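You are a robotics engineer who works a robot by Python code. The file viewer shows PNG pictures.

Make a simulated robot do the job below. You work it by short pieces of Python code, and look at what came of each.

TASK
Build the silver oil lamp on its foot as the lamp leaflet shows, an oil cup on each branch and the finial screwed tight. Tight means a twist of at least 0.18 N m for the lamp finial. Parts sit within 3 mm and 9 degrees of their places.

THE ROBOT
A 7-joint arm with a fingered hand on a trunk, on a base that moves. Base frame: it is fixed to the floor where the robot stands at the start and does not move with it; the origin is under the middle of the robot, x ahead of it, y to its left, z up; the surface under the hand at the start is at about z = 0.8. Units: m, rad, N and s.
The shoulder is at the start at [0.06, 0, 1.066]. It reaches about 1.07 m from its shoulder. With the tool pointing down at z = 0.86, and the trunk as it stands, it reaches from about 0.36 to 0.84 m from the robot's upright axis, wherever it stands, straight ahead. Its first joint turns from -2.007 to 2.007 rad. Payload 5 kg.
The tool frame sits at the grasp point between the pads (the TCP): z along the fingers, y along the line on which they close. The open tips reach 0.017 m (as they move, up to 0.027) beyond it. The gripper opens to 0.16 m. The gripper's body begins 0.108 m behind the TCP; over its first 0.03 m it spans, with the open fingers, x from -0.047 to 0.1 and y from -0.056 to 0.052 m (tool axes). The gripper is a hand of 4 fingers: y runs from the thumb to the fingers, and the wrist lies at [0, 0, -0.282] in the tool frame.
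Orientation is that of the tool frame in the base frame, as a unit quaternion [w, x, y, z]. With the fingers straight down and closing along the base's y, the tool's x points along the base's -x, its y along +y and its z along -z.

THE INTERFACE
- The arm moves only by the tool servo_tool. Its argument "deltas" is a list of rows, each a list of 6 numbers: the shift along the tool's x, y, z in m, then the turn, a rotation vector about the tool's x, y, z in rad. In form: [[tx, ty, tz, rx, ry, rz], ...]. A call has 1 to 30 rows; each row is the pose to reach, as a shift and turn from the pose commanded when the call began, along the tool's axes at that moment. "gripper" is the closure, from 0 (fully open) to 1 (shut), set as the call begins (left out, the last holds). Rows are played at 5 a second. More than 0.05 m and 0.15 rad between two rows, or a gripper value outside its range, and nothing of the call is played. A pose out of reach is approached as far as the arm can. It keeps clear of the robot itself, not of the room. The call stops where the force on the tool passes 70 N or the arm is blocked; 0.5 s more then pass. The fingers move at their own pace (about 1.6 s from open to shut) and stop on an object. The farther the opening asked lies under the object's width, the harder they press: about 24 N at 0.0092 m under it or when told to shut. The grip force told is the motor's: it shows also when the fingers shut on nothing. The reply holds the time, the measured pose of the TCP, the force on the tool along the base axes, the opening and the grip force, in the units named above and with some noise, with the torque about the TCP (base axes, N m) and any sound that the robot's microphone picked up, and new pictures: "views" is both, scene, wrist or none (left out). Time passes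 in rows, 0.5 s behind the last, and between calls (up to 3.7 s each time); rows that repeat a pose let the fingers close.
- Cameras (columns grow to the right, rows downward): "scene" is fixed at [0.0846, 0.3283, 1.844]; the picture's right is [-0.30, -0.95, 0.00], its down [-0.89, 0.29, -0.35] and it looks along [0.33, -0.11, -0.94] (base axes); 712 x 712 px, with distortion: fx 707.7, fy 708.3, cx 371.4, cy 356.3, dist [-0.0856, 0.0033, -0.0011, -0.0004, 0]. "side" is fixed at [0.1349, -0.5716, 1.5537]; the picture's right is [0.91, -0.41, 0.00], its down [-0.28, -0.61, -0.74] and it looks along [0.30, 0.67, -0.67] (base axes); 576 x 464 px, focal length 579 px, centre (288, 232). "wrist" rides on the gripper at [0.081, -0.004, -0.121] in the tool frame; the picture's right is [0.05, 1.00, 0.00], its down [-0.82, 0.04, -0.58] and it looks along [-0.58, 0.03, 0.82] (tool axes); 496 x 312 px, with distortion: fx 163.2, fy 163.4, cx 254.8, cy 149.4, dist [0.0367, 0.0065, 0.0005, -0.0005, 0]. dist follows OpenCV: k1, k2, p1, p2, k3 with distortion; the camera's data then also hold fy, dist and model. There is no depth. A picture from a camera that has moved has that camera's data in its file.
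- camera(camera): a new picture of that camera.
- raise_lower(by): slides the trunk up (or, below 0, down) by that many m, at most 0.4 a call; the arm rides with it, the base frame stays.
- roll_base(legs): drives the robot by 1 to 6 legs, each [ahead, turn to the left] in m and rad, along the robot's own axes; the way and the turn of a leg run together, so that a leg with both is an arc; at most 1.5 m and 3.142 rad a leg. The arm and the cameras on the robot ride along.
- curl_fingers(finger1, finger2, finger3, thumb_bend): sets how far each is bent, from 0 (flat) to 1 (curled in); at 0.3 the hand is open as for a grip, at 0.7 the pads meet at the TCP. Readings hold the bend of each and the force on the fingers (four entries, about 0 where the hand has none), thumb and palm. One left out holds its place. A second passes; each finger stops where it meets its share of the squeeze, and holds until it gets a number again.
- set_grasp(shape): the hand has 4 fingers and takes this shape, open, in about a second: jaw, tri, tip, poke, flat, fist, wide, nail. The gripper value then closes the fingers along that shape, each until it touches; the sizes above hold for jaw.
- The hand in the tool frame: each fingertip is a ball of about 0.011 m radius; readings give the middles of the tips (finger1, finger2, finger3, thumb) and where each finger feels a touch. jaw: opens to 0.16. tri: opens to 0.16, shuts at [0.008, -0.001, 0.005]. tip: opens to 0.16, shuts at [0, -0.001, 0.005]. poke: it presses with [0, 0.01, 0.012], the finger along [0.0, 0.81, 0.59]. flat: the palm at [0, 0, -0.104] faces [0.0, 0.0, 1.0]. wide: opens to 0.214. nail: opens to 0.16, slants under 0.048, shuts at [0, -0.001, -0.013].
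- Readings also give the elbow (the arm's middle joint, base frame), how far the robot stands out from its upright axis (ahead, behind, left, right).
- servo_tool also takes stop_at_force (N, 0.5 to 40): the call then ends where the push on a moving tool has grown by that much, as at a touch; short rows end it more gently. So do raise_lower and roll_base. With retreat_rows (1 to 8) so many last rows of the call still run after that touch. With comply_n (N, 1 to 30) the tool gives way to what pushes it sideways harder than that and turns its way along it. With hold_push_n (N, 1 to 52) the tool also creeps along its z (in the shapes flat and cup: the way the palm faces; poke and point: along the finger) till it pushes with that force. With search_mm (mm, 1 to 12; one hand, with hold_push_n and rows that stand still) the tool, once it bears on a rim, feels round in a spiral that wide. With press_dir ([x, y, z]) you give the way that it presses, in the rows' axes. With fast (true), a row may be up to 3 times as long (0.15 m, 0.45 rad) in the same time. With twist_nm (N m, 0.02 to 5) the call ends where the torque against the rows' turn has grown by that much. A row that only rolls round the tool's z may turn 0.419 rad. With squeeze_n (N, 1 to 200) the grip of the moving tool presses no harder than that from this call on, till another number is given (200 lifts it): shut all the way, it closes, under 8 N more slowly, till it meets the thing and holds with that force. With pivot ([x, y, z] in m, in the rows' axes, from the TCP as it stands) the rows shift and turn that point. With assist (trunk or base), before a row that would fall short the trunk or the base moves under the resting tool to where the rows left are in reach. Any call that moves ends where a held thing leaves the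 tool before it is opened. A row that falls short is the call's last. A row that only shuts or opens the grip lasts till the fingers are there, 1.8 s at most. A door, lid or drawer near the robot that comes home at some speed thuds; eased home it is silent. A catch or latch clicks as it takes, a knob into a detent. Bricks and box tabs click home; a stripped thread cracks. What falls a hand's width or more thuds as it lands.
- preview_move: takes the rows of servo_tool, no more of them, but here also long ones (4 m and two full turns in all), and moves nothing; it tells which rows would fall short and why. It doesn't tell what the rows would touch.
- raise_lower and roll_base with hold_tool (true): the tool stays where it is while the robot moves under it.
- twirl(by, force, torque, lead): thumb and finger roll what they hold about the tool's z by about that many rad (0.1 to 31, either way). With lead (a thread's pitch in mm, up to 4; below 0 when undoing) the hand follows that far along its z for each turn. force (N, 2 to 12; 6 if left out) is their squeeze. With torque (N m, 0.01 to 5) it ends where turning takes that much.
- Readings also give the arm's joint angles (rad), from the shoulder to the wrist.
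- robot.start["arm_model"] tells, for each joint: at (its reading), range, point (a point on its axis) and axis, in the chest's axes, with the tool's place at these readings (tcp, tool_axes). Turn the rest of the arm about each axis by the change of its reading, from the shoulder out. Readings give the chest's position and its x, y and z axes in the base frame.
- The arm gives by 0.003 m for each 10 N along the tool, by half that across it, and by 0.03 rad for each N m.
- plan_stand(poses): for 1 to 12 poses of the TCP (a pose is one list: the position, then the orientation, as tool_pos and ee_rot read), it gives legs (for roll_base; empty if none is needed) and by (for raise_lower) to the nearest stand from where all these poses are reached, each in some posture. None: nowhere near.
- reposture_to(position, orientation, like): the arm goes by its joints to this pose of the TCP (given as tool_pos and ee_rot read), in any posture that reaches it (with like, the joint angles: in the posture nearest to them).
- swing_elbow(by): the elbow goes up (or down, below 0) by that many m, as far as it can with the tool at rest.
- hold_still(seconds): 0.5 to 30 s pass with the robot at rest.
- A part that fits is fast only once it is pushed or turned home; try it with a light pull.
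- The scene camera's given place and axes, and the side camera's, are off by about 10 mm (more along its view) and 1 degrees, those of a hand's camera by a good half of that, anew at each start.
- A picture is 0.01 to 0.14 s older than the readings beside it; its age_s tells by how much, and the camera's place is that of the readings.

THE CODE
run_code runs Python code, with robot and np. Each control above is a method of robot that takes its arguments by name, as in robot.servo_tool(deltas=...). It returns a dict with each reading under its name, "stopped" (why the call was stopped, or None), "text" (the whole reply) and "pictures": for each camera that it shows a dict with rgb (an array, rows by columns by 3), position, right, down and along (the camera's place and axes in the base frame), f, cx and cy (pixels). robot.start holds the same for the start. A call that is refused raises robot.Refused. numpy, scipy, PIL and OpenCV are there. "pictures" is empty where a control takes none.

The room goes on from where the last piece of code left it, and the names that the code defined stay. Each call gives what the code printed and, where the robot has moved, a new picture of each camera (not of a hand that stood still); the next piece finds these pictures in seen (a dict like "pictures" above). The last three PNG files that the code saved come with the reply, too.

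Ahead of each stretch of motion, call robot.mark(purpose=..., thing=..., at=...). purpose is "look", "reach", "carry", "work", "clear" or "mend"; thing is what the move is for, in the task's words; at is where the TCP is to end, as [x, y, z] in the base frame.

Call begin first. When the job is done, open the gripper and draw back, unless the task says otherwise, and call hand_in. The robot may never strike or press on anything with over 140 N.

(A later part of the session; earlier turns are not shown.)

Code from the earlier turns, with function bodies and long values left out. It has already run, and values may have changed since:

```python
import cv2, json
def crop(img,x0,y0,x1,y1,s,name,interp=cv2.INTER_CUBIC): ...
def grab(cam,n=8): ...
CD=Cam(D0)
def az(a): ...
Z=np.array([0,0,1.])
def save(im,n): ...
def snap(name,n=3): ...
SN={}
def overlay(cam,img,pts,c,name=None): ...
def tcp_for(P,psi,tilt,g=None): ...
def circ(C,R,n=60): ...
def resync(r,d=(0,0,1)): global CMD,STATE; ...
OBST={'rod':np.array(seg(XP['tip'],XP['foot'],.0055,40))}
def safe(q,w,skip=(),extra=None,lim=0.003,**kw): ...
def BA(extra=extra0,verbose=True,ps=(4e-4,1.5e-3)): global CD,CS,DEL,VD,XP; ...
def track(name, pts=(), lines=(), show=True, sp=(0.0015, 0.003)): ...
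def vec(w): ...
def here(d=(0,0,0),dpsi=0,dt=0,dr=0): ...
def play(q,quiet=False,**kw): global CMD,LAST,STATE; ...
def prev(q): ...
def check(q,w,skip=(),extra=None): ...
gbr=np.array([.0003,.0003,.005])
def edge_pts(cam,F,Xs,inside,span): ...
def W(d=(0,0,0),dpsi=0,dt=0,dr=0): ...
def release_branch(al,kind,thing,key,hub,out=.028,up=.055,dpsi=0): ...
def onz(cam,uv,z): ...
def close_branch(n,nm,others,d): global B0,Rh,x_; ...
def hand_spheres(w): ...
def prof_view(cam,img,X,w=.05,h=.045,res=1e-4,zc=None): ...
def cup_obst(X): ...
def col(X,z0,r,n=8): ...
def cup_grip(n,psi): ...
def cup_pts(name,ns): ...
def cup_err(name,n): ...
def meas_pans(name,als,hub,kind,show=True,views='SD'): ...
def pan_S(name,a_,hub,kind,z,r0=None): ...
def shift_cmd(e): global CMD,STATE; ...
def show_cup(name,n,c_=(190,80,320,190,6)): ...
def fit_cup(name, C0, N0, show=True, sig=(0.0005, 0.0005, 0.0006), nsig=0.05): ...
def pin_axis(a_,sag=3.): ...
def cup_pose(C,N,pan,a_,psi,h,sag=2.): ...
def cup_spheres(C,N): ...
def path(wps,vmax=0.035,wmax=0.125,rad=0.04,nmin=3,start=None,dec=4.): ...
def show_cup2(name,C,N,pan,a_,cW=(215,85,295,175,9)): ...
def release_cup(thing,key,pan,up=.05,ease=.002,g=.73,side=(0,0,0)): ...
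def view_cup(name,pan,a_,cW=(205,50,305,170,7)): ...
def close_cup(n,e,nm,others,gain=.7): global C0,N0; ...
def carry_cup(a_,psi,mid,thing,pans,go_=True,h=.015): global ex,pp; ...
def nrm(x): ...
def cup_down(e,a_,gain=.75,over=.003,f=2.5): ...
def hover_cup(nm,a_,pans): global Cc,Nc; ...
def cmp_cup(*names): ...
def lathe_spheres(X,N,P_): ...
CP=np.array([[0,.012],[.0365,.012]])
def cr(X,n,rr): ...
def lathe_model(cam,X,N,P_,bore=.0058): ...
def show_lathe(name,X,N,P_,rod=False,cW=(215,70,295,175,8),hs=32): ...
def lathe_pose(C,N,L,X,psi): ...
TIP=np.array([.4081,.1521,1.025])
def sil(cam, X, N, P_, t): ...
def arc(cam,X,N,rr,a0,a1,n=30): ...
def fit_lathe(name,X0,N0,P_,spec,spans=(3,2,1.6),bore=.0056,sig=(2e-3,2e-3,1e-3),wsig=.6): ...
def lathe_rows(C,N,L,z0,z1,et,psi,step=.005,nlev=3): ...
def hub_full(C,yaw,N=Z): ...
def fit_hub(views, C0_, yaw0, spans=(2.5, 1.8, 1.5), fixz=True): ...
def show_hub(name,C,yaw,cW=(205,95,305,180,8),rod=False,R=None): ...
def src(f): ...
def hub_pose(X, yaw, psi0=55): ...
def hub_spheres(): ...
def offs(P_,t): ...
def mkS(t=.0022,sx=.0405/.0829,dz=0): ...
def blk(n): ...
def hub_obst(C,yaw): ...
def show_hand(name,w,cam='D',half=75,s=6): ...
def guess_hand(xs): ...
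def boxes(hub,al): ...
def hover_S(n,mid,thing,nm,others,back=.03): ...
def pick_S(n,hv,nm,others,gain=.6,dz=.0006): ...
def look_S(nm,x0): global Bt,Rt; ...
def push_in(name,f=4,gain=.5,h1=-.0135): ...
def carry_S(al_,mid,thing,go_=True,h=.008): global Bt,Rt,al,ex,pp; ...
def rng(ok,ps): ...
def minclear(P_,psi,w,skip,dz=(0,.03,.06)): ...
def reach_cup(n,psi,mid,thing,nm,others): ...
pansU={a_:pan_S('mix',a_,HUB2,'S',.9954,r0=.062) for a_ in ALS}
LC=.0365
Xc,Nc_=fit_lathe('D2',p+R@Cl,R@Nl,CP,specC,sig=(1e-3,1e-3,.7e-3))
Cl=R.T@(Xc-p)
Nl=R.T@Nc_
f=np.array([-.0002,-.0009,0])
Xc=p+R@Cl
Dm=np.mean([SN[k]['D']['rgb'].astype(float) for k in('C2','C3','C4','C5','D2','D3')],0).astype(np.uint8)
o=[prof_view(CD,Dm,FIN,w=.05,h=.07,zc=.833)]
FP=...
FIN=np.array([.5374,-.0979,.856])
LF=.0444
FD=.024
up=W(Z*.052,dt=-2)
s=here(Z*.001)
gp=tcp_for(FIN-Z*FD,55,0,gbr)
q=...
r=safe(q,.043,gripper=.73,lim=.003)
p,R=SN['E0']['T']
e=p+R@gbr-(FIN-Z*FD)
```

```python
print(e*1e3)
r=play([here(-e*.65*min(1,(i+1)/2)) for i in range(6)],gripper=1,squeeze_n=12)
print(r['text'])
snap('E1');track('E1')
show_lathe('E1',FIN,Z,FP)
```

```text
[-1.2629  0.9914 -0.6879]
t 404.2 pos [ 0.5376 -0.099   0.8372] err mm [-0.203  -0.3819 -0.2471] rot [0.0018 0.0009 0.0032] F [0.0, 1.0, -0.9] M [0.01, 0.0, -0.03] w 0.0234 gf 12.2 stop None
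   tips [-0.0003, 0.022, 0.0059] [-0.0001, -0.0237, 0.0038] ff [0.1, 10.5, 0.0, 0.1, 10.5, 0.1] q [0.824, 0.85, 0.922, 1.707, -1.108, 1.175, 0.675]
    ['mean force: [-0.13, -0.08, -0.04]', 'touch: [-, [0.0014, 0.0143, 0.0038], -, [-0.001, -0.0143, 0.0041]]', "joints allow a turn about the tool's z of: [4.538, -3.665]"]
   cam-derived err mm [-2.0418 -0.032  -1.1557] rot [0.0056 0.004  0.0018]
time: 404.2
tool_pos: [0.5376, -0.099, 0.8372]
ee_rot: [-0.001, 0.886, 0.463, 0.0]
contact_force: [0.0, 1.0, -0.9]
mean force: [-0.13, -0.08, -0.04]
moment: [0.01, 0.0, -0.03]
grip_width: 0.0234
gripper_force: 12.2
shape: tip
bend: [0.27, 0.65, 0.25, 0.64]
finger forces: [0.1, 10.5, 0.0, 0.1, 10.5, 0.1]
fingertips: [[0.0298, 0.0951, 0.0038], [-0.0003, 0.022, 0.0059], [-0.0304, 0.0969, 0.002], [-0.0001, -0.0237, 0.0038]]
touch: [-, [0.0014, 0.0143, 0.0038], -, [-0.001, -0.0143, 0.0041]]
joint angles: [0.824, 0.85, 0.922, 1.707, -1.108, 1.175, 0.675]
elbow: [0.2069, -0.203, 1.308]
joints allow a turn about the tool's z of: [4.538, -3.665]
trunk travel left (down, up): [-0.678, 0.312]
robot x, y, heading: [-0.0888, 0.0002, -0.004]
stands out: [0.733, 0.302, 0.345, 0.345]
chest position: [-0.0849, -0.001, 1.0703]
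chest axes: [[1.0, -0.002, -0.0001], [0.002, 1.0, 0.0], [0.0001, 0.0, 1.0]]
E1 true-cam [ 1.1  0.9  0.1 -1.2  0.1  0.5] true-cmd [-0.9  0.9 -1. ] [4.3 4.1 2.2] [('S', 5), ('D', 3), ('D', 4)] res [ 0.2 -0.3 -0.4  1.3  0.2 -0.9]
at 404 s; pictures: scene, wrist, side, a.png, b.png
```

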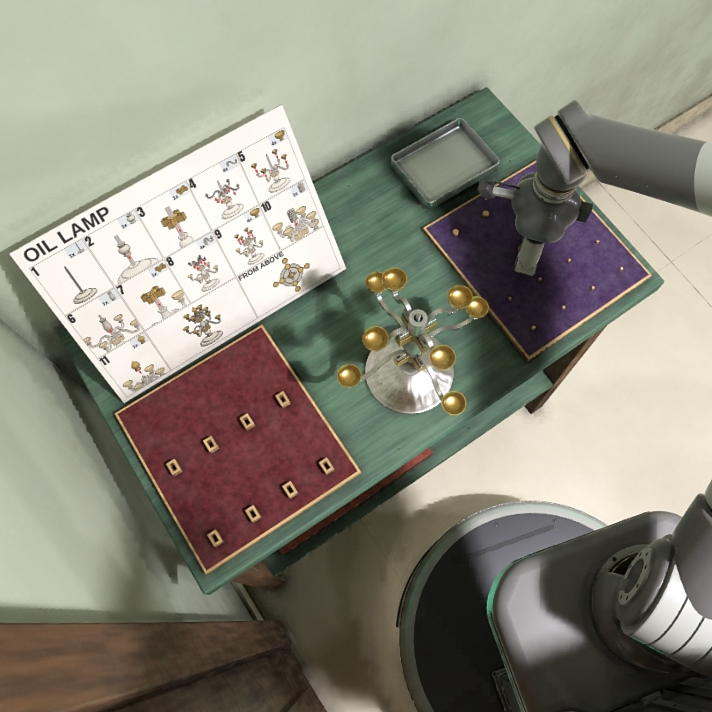

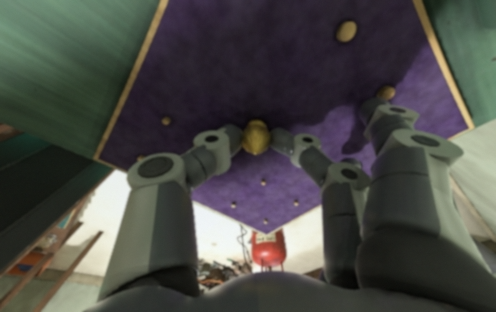

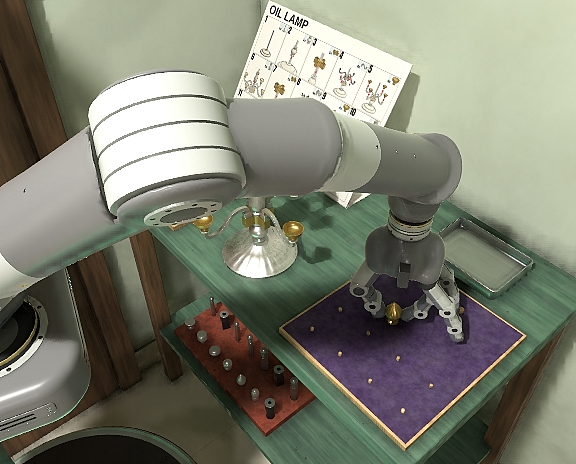

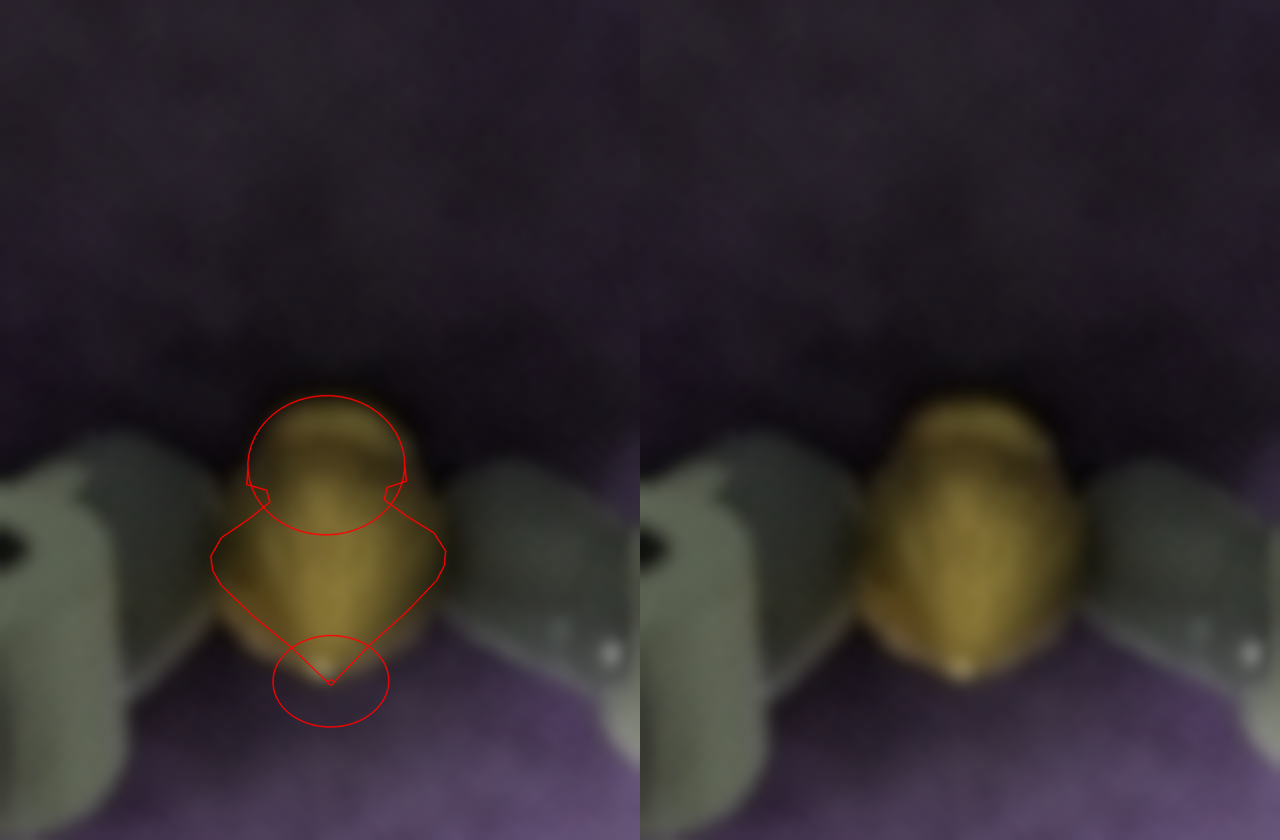

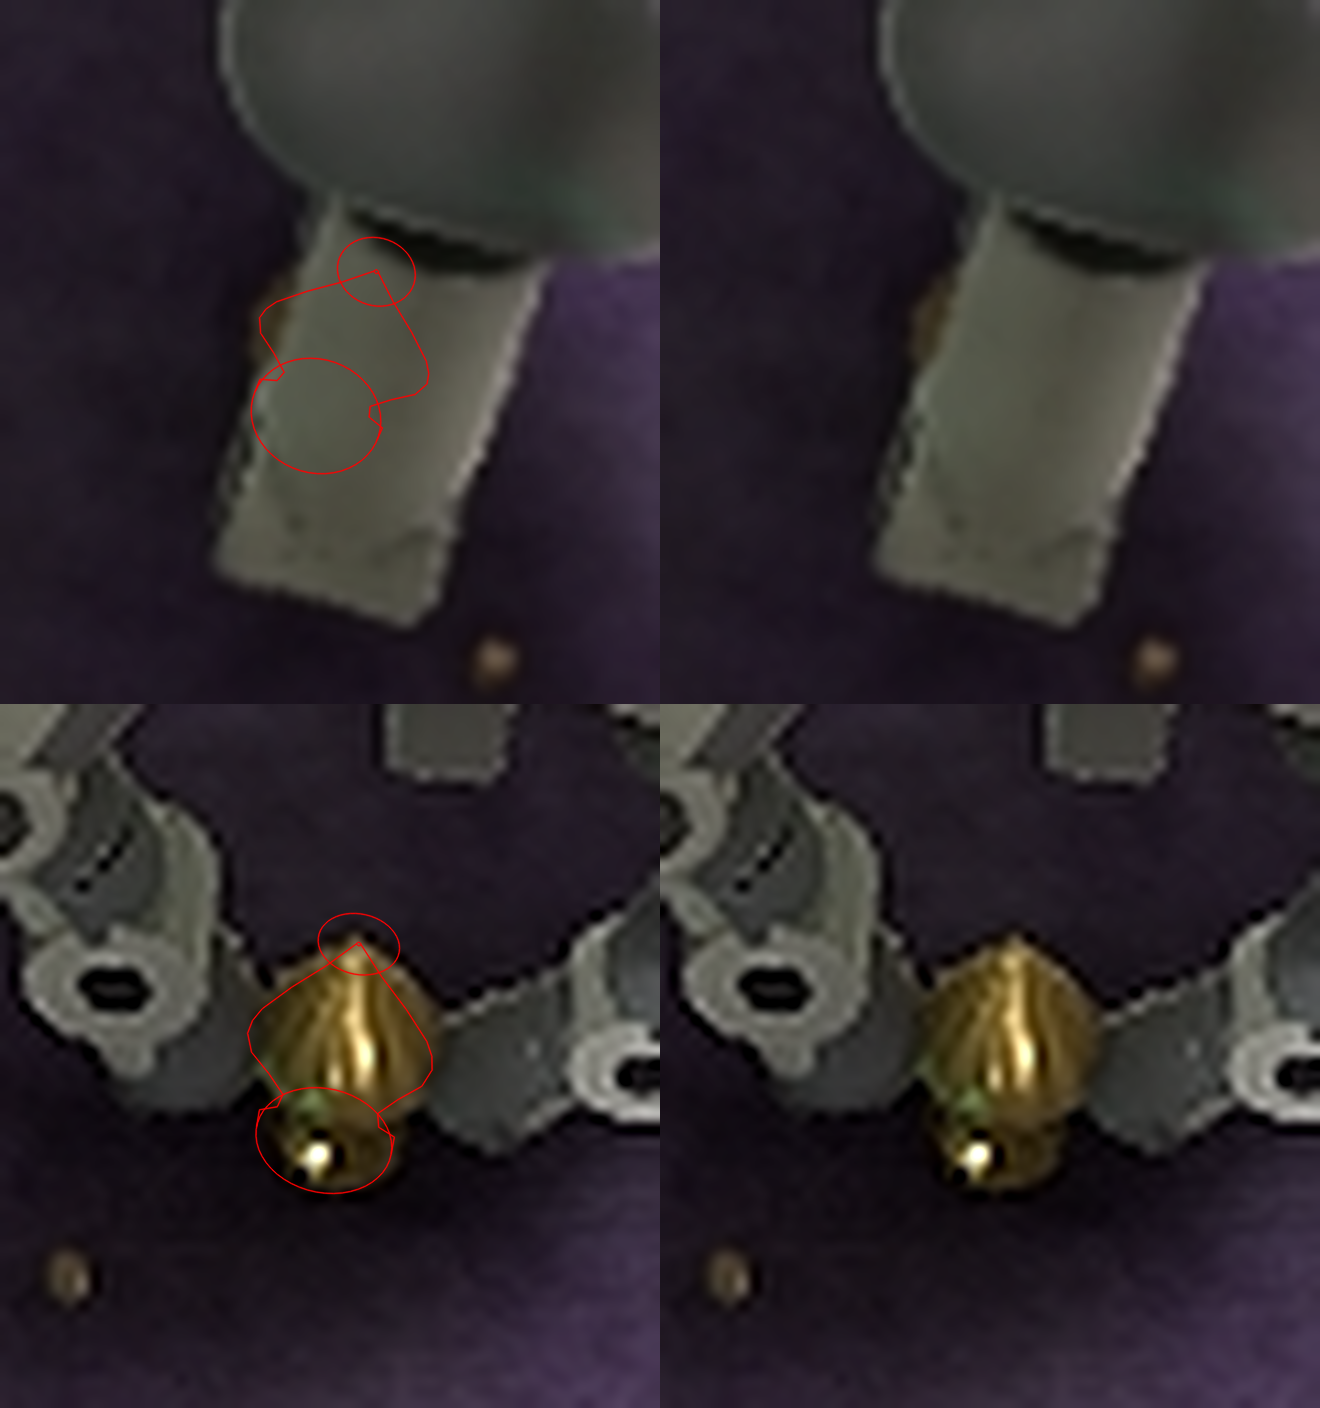

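```python
p,R=SN['E1']['T']; Cl=R.T@(FIN-p); Nl=R.T@Z; print(Cl*1e3,Nl)
OBST.pop('fin',None)
exF=lathe_spheres(Cl,Nl,FP)
a=lathe_pose(Cl,Nl,LF,np.r_[TIP[:2],1.0255+.009],55); print(a)
s=here()
q1=[s+np.r_[0,0,z,0,0,0] for z in (.002,.006,.012,.020)]
st=[q1[-1][:3],*q1[-1][3:]]
w0=np.r_[a[0],55,0,0]
wps=[(np.r_[s[:2],0.99],55,0,0),(np.r_[s[:2]*.75+w0[:2]*.25,1.085],55,0,0),(np.r_[w0[:2],1.085],55,0,0),(w0[:3],55,0,0)]
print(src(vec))
q2=path(wps,start=st,rad=.06)
q=np.vstack([q1,q2]); print(len(q)); print(np.round(q,3))
print(prev(q)); print(check(q,.024,extra=exF))
```

```text
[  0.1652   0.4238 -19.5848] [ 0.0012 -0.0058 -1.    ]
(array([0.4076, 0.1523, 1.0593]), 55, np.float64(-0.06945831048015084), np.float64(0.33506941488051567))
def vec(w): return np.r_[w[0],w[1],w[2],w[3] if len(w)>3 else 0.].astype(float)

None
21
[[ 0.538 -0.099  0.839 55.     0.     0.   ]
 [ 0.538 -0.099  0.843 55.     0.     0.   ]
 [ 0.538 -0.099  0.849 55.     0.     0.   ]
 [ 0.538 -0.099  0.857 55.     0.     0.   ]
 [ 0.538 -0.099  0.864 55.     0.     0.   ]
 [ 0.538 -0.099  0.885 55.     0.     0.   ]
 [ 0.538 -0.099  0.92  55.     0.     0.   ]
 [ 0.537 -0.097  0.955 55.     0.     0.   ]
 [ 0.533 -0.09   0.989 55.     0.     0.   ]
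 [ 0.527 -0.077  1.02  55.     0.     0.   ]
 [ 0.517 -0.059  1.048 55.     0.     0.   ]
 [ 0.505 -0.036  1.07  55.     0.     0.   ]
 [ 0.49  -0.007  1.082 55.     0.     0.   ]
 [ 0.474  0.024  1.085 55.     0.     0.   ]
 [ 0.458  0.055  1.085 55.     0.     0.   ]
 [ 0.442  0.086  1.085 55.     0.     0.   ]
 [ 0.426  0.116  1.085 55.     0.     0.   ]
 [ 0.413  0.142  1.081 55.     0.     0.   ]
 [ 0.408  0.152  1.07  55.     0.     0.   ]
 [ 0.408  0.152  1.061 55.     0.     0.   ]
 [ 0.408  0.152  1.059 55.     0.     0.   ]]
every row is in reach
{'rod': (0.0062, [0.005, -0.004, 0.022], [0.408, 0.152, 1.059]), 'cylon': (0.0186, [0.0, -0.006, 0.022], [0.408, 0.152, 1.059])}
at 404 s; pictures: scene, wrist, side
```

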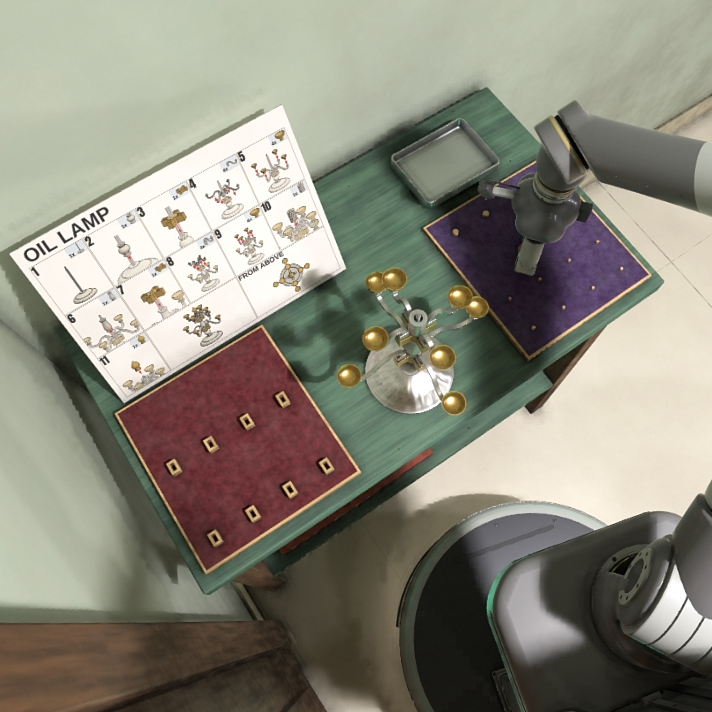

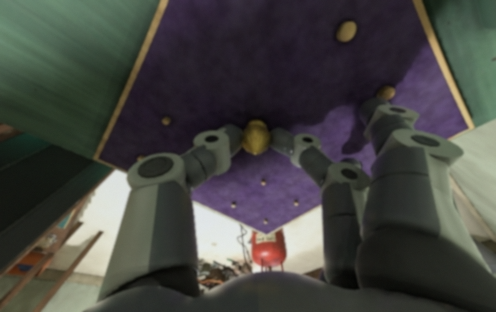

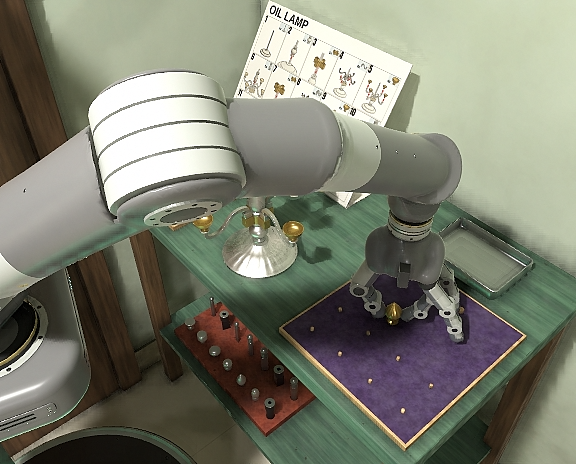

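```python
robot.mark(purpose='carry',thing='finial',at=[0.408,0.152,1.05])
r=safe(q,.024,extra=exF)
snap('E2');p,R=track('E2')
X=p+R@Cl; N=R@Nl; print('tip',X,'base',X-N*LF,'axis',np.degrees(N[:2]))
show_lathe('E2',X,N,FP,rod=True)
```

```text
21 rows; every row is in reach {'rod': (0.0062, [0.005, -0.004, 0.022], [0.408, 0.152, 1.059]), 'cylon': (0.0186, [0.0, -0.006, 0.022], [0.408, 0.152, 1.059])}
t 408.9 pos [0.4074 0.151  1.0616] err mm [-0.1779 -1.2929  2.2822] rot [0.0018 0.0009 0.0032] F [0.6, 0.0, -1.5] M [0.04, -0.01, -0.01] w 0.0237 gf 12.1 stop None
   tips [-0.0003, 0.022, 0.0059] [-0.0001, -0.0236, 0.0045] ff [0.1, 10.1, 0.0, 0.0, 10.4, 0.1] q [0.799, 0.291, 1.323, 1.85, -0.719, 1.461, 0.801]
    ['touch: [-, [0.0008, 0.0137, 0.0032], -, [-0.0015, -0.013, 0.0053]]', "joints allow a turn about the tool's z of: [2.269, -4.014]"]
   cam-derived err mm [-1.5345 -1.1714  0.7037] rot [0.0062 0.0034 0.0019]
E2 true-cam [ 0.   1.8  1.1 -0.7 -0.4 -0.8] true-cmd [-1.5  0.7  1.8] [5.6 3.  1. ] [('S', 5), ('D', 2), ('D', 3)] res [ 0.3  0.8  1.2  0.1  0.1 -0.6]
tip [0.4066 0.1527 1.0807] base [0.4066 0.1528 1.0363] axis [-0.0646 -0.0692]
at 409 s; pictures: scene, wrist, side, a.png, b.png
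```

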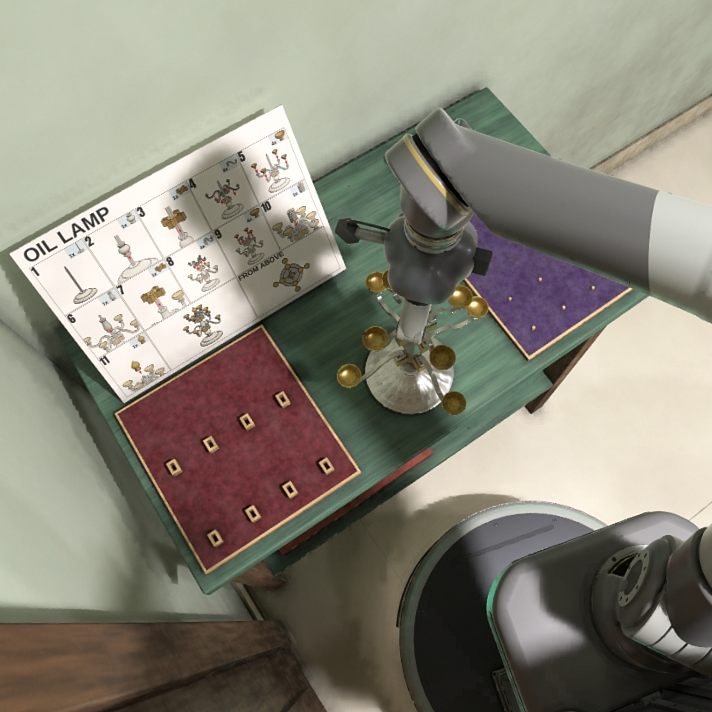

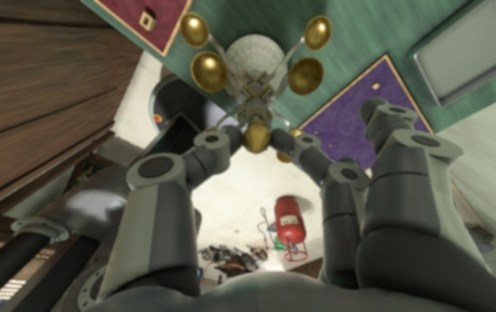

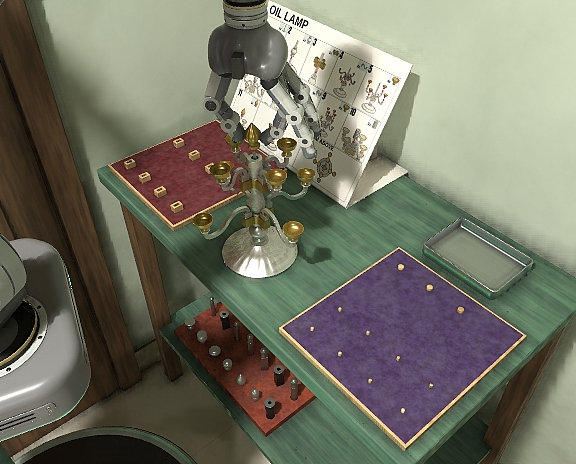

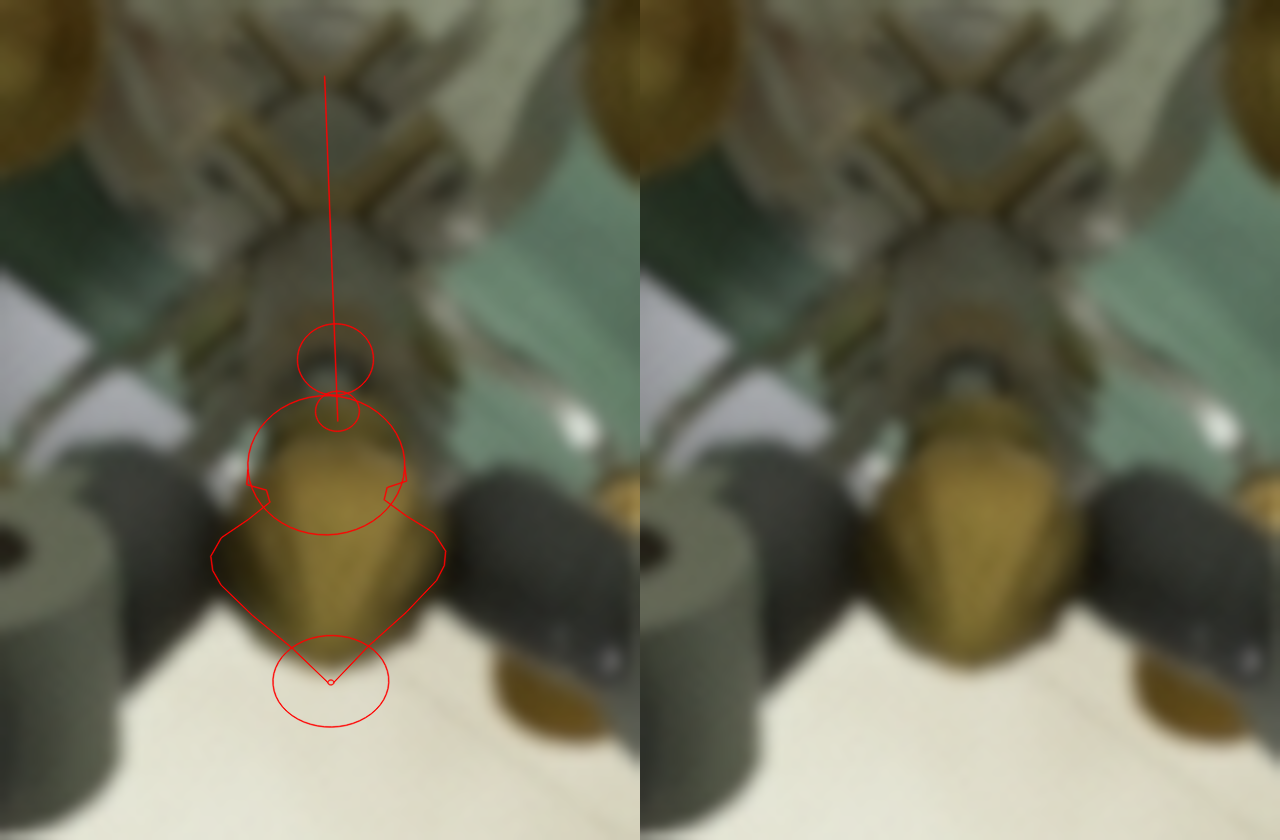

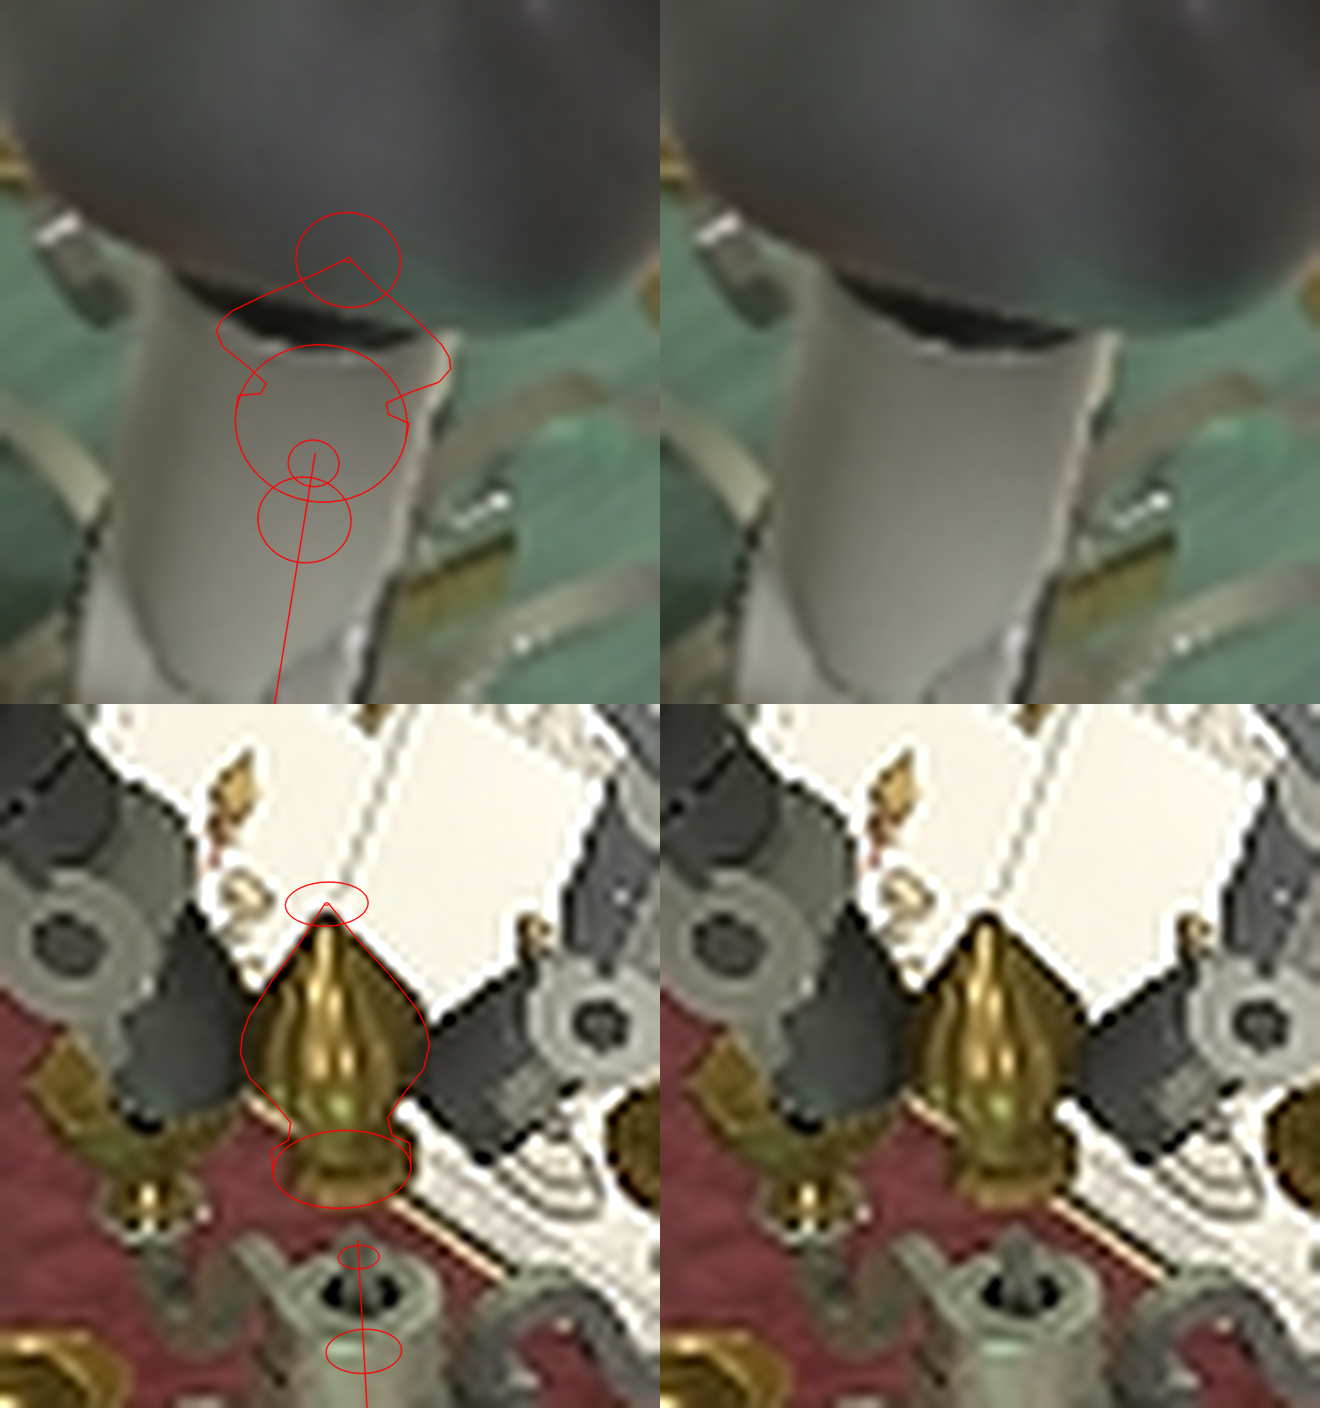

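```python
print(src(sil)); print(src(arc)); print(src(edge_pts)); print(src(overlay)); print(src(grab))
v=SN['E2']
im=grab('side',8); v['D8']=im
u=np.round(CD.proj(X-N*.036)).astype(int); print(u)
c_=(u[0]-20,u[1]-26,u[0]+20,u[1]+26,20)
a=overlay(CD,im['rgb'],{},c_)
g=(np.clip(a/255.,0,1)**.6*255).astype(np.uint8)
save(np.hstack([a,g]),'a.png')
w=grab('wrist',8); v['W8']=w
a=overlay(v['cw'],w['rgb'],{},(235,100,277,160,18))
g=(np.clip(a/160.,0,1)**.7*255).astype(np.uint8)
save(np.hstack([a,g]),'b.png'); print(c_)
```

```text
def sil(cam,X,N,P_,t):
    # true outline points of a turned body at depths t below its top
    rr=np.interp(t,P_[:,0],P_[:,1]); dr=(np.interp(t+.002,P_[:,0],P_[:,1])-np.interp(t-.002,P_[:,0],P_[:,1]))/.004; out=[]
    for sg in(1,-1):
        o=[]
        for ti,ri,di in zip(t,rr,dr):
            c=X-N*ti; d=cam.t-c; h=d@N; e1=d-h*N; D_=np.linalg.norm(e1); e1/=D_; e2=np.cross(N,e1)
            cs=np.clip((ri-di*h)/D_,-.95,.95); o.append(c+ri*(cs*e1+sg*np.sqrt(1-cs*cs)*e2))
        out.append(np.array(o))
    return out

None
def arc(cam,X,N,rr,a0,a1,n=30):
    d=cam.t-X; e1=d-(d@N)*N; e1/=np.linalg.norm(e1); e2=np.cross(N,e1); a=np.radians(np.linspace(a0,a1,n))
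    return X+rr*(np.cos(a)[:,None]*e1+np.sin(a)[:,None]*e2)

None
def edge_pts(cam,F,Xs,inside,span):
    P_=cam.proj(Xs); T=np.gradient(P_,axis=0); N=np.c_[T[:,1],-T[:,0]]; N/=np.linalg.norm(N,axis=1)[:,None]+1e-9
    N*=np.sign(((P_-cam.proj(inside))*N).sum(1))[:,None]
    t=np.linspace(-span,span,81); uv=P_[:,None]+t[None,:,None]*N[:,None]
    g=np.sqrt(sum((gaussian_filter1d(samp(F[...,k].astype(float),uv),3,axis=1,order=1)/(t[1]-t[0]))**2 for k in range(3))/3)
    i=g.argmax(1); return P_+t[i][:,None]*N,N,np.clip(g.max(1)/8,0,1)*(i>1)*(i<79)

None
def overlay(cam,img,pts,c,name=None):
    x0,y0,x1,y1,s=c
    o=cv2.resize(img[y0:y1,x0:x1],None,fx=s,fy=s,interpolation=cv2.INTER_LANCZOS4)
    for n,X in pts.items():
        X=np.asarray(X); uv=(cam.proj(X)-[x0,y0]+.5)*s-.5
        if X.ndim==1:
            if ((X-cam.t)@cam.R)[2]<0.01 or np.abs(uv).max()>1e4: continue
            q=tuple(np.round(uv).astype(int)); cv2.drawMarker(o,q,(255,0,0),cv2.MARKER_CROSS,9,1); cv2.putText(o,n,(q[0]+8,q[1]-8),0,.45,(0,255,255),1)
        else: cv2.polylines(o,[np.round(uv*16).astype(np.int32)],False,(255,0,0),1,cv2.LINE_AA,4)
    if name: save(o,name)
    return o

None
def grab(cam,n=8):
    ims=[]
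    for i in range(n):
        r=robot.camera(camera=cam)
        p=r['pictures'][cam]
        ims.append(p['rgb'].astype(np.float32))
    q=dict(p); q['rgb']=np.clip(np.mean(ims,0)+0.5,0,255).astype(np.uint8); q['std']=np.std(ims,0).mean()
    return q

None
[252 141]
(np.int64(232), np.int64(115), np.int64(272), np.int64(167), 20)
at 409 s; pictures: a.png, b.png
```

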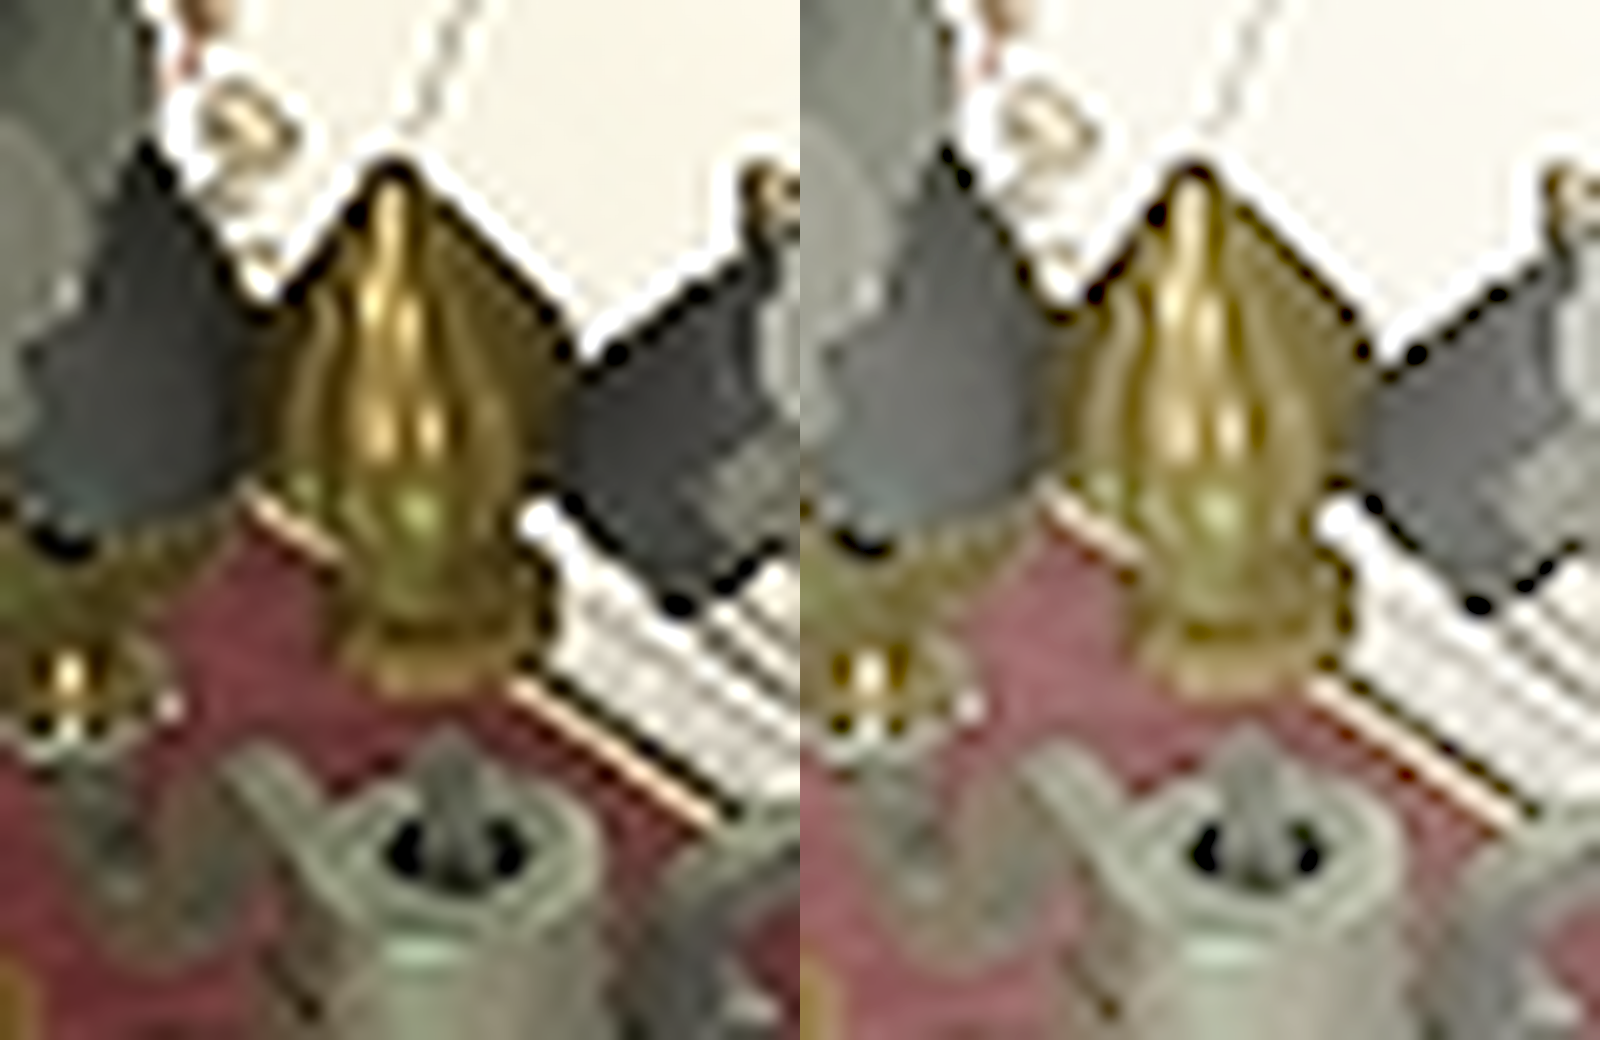

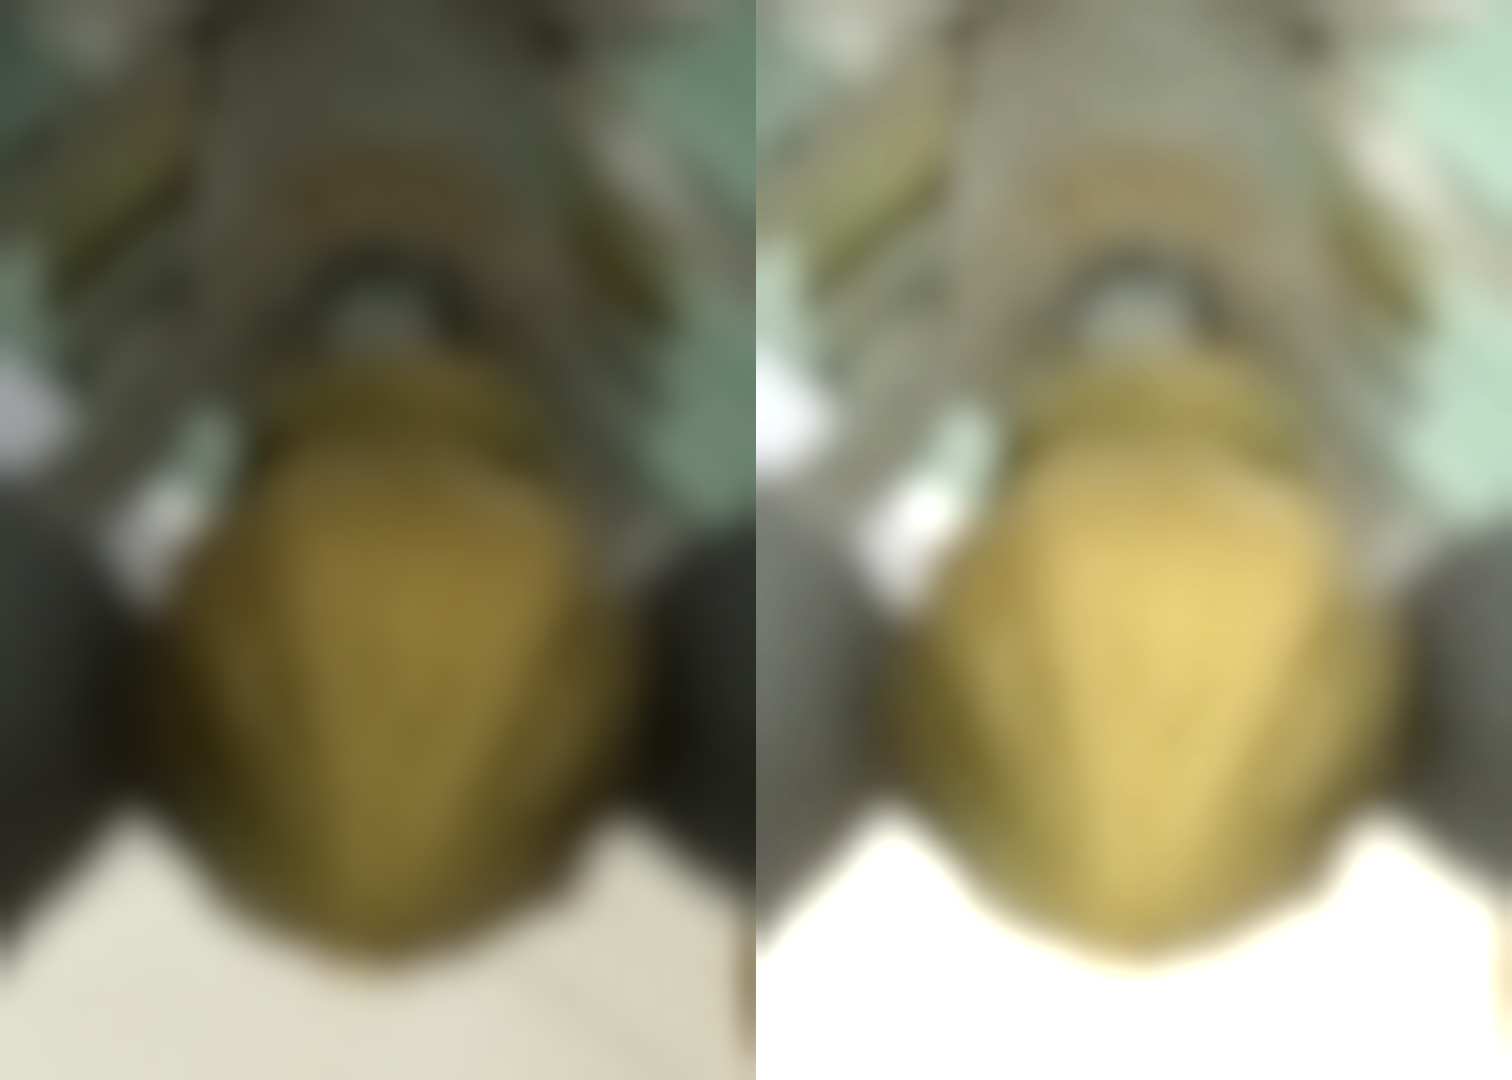

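```python
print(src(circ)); print(XP['tip'],TIP, OBST['cylon'][:3]); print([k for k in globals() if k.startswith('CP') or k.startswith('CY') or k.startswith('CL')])
def uvD(a,b): return np.array([232+(a+.5)/20-.5,115+(b+.5)/20-.5])
def uvW(a,b): return np.array([235+(a+.5)/18-.5,100+(b+.5)/18-.5])
ST=np.r_[TIP[:2],1.0143]
print('D bore centre',CD.proj(ST),uvD(458,856),'stud tip',CD.proj(np.r_[TIP[:2],1.0255]),uvD(452,725))
cw=v['cw']
print('W bore near edge',cw.proj(ST+az(55)*.0056),uvW(385,245),'bore centre',cw.proj(ST))
mods={'b':circ(ST,.0056),'o':circ(ST,.011),'ax':np.array([ST,ST+Z*.0112]),'col':circ(X-N*LF,.009),'col2':circ(X-N*(LF-.004),.009),'bel':circ(X-N*FD,.0135),'tip':circ(X,.0005)}
a=overlay(cw,(np.clip(w['rgb']/160.,0,1)**.7*255).astype(np.uint8),mods,(235,100,277,160,18)); b=overlay(CD,im['rgb'],mods,(232,114,272,168,20))
save(np.hstack([a,b]),'a.png')
save(overlay(cw,w['rgb'],{**{f'u{i}':circ(np.asarray(pp)[:3],.016) for i,pp in enumerate(pansU.values() if isinstance(pansU,dict) else pansU)},'foot':circ(np.r_[TIP[:2],.805],.067),**mods},(170,0,350,170,6)),'b.png'); print(pansU)
```

```text
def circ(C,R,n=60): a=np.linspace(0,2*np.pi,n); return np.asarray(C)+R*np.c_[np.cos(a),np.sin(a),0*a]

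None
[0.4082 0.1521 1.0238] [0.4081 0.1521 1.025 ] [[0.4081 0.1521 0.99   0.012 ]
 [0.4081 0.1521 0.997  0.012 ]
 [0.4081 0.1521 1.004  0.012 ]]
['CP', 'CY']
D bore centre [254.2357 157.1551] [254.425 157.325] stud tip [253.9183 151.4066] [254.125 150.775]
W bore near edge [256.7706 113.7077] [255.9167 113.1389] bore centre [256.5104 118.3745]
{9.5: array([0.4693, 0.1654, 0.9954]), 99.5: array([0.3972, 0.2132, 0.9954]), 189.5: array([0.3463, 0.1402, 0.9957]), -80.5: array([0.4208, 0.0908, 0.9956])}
at 409 s; pictures: a.png, b.png
```

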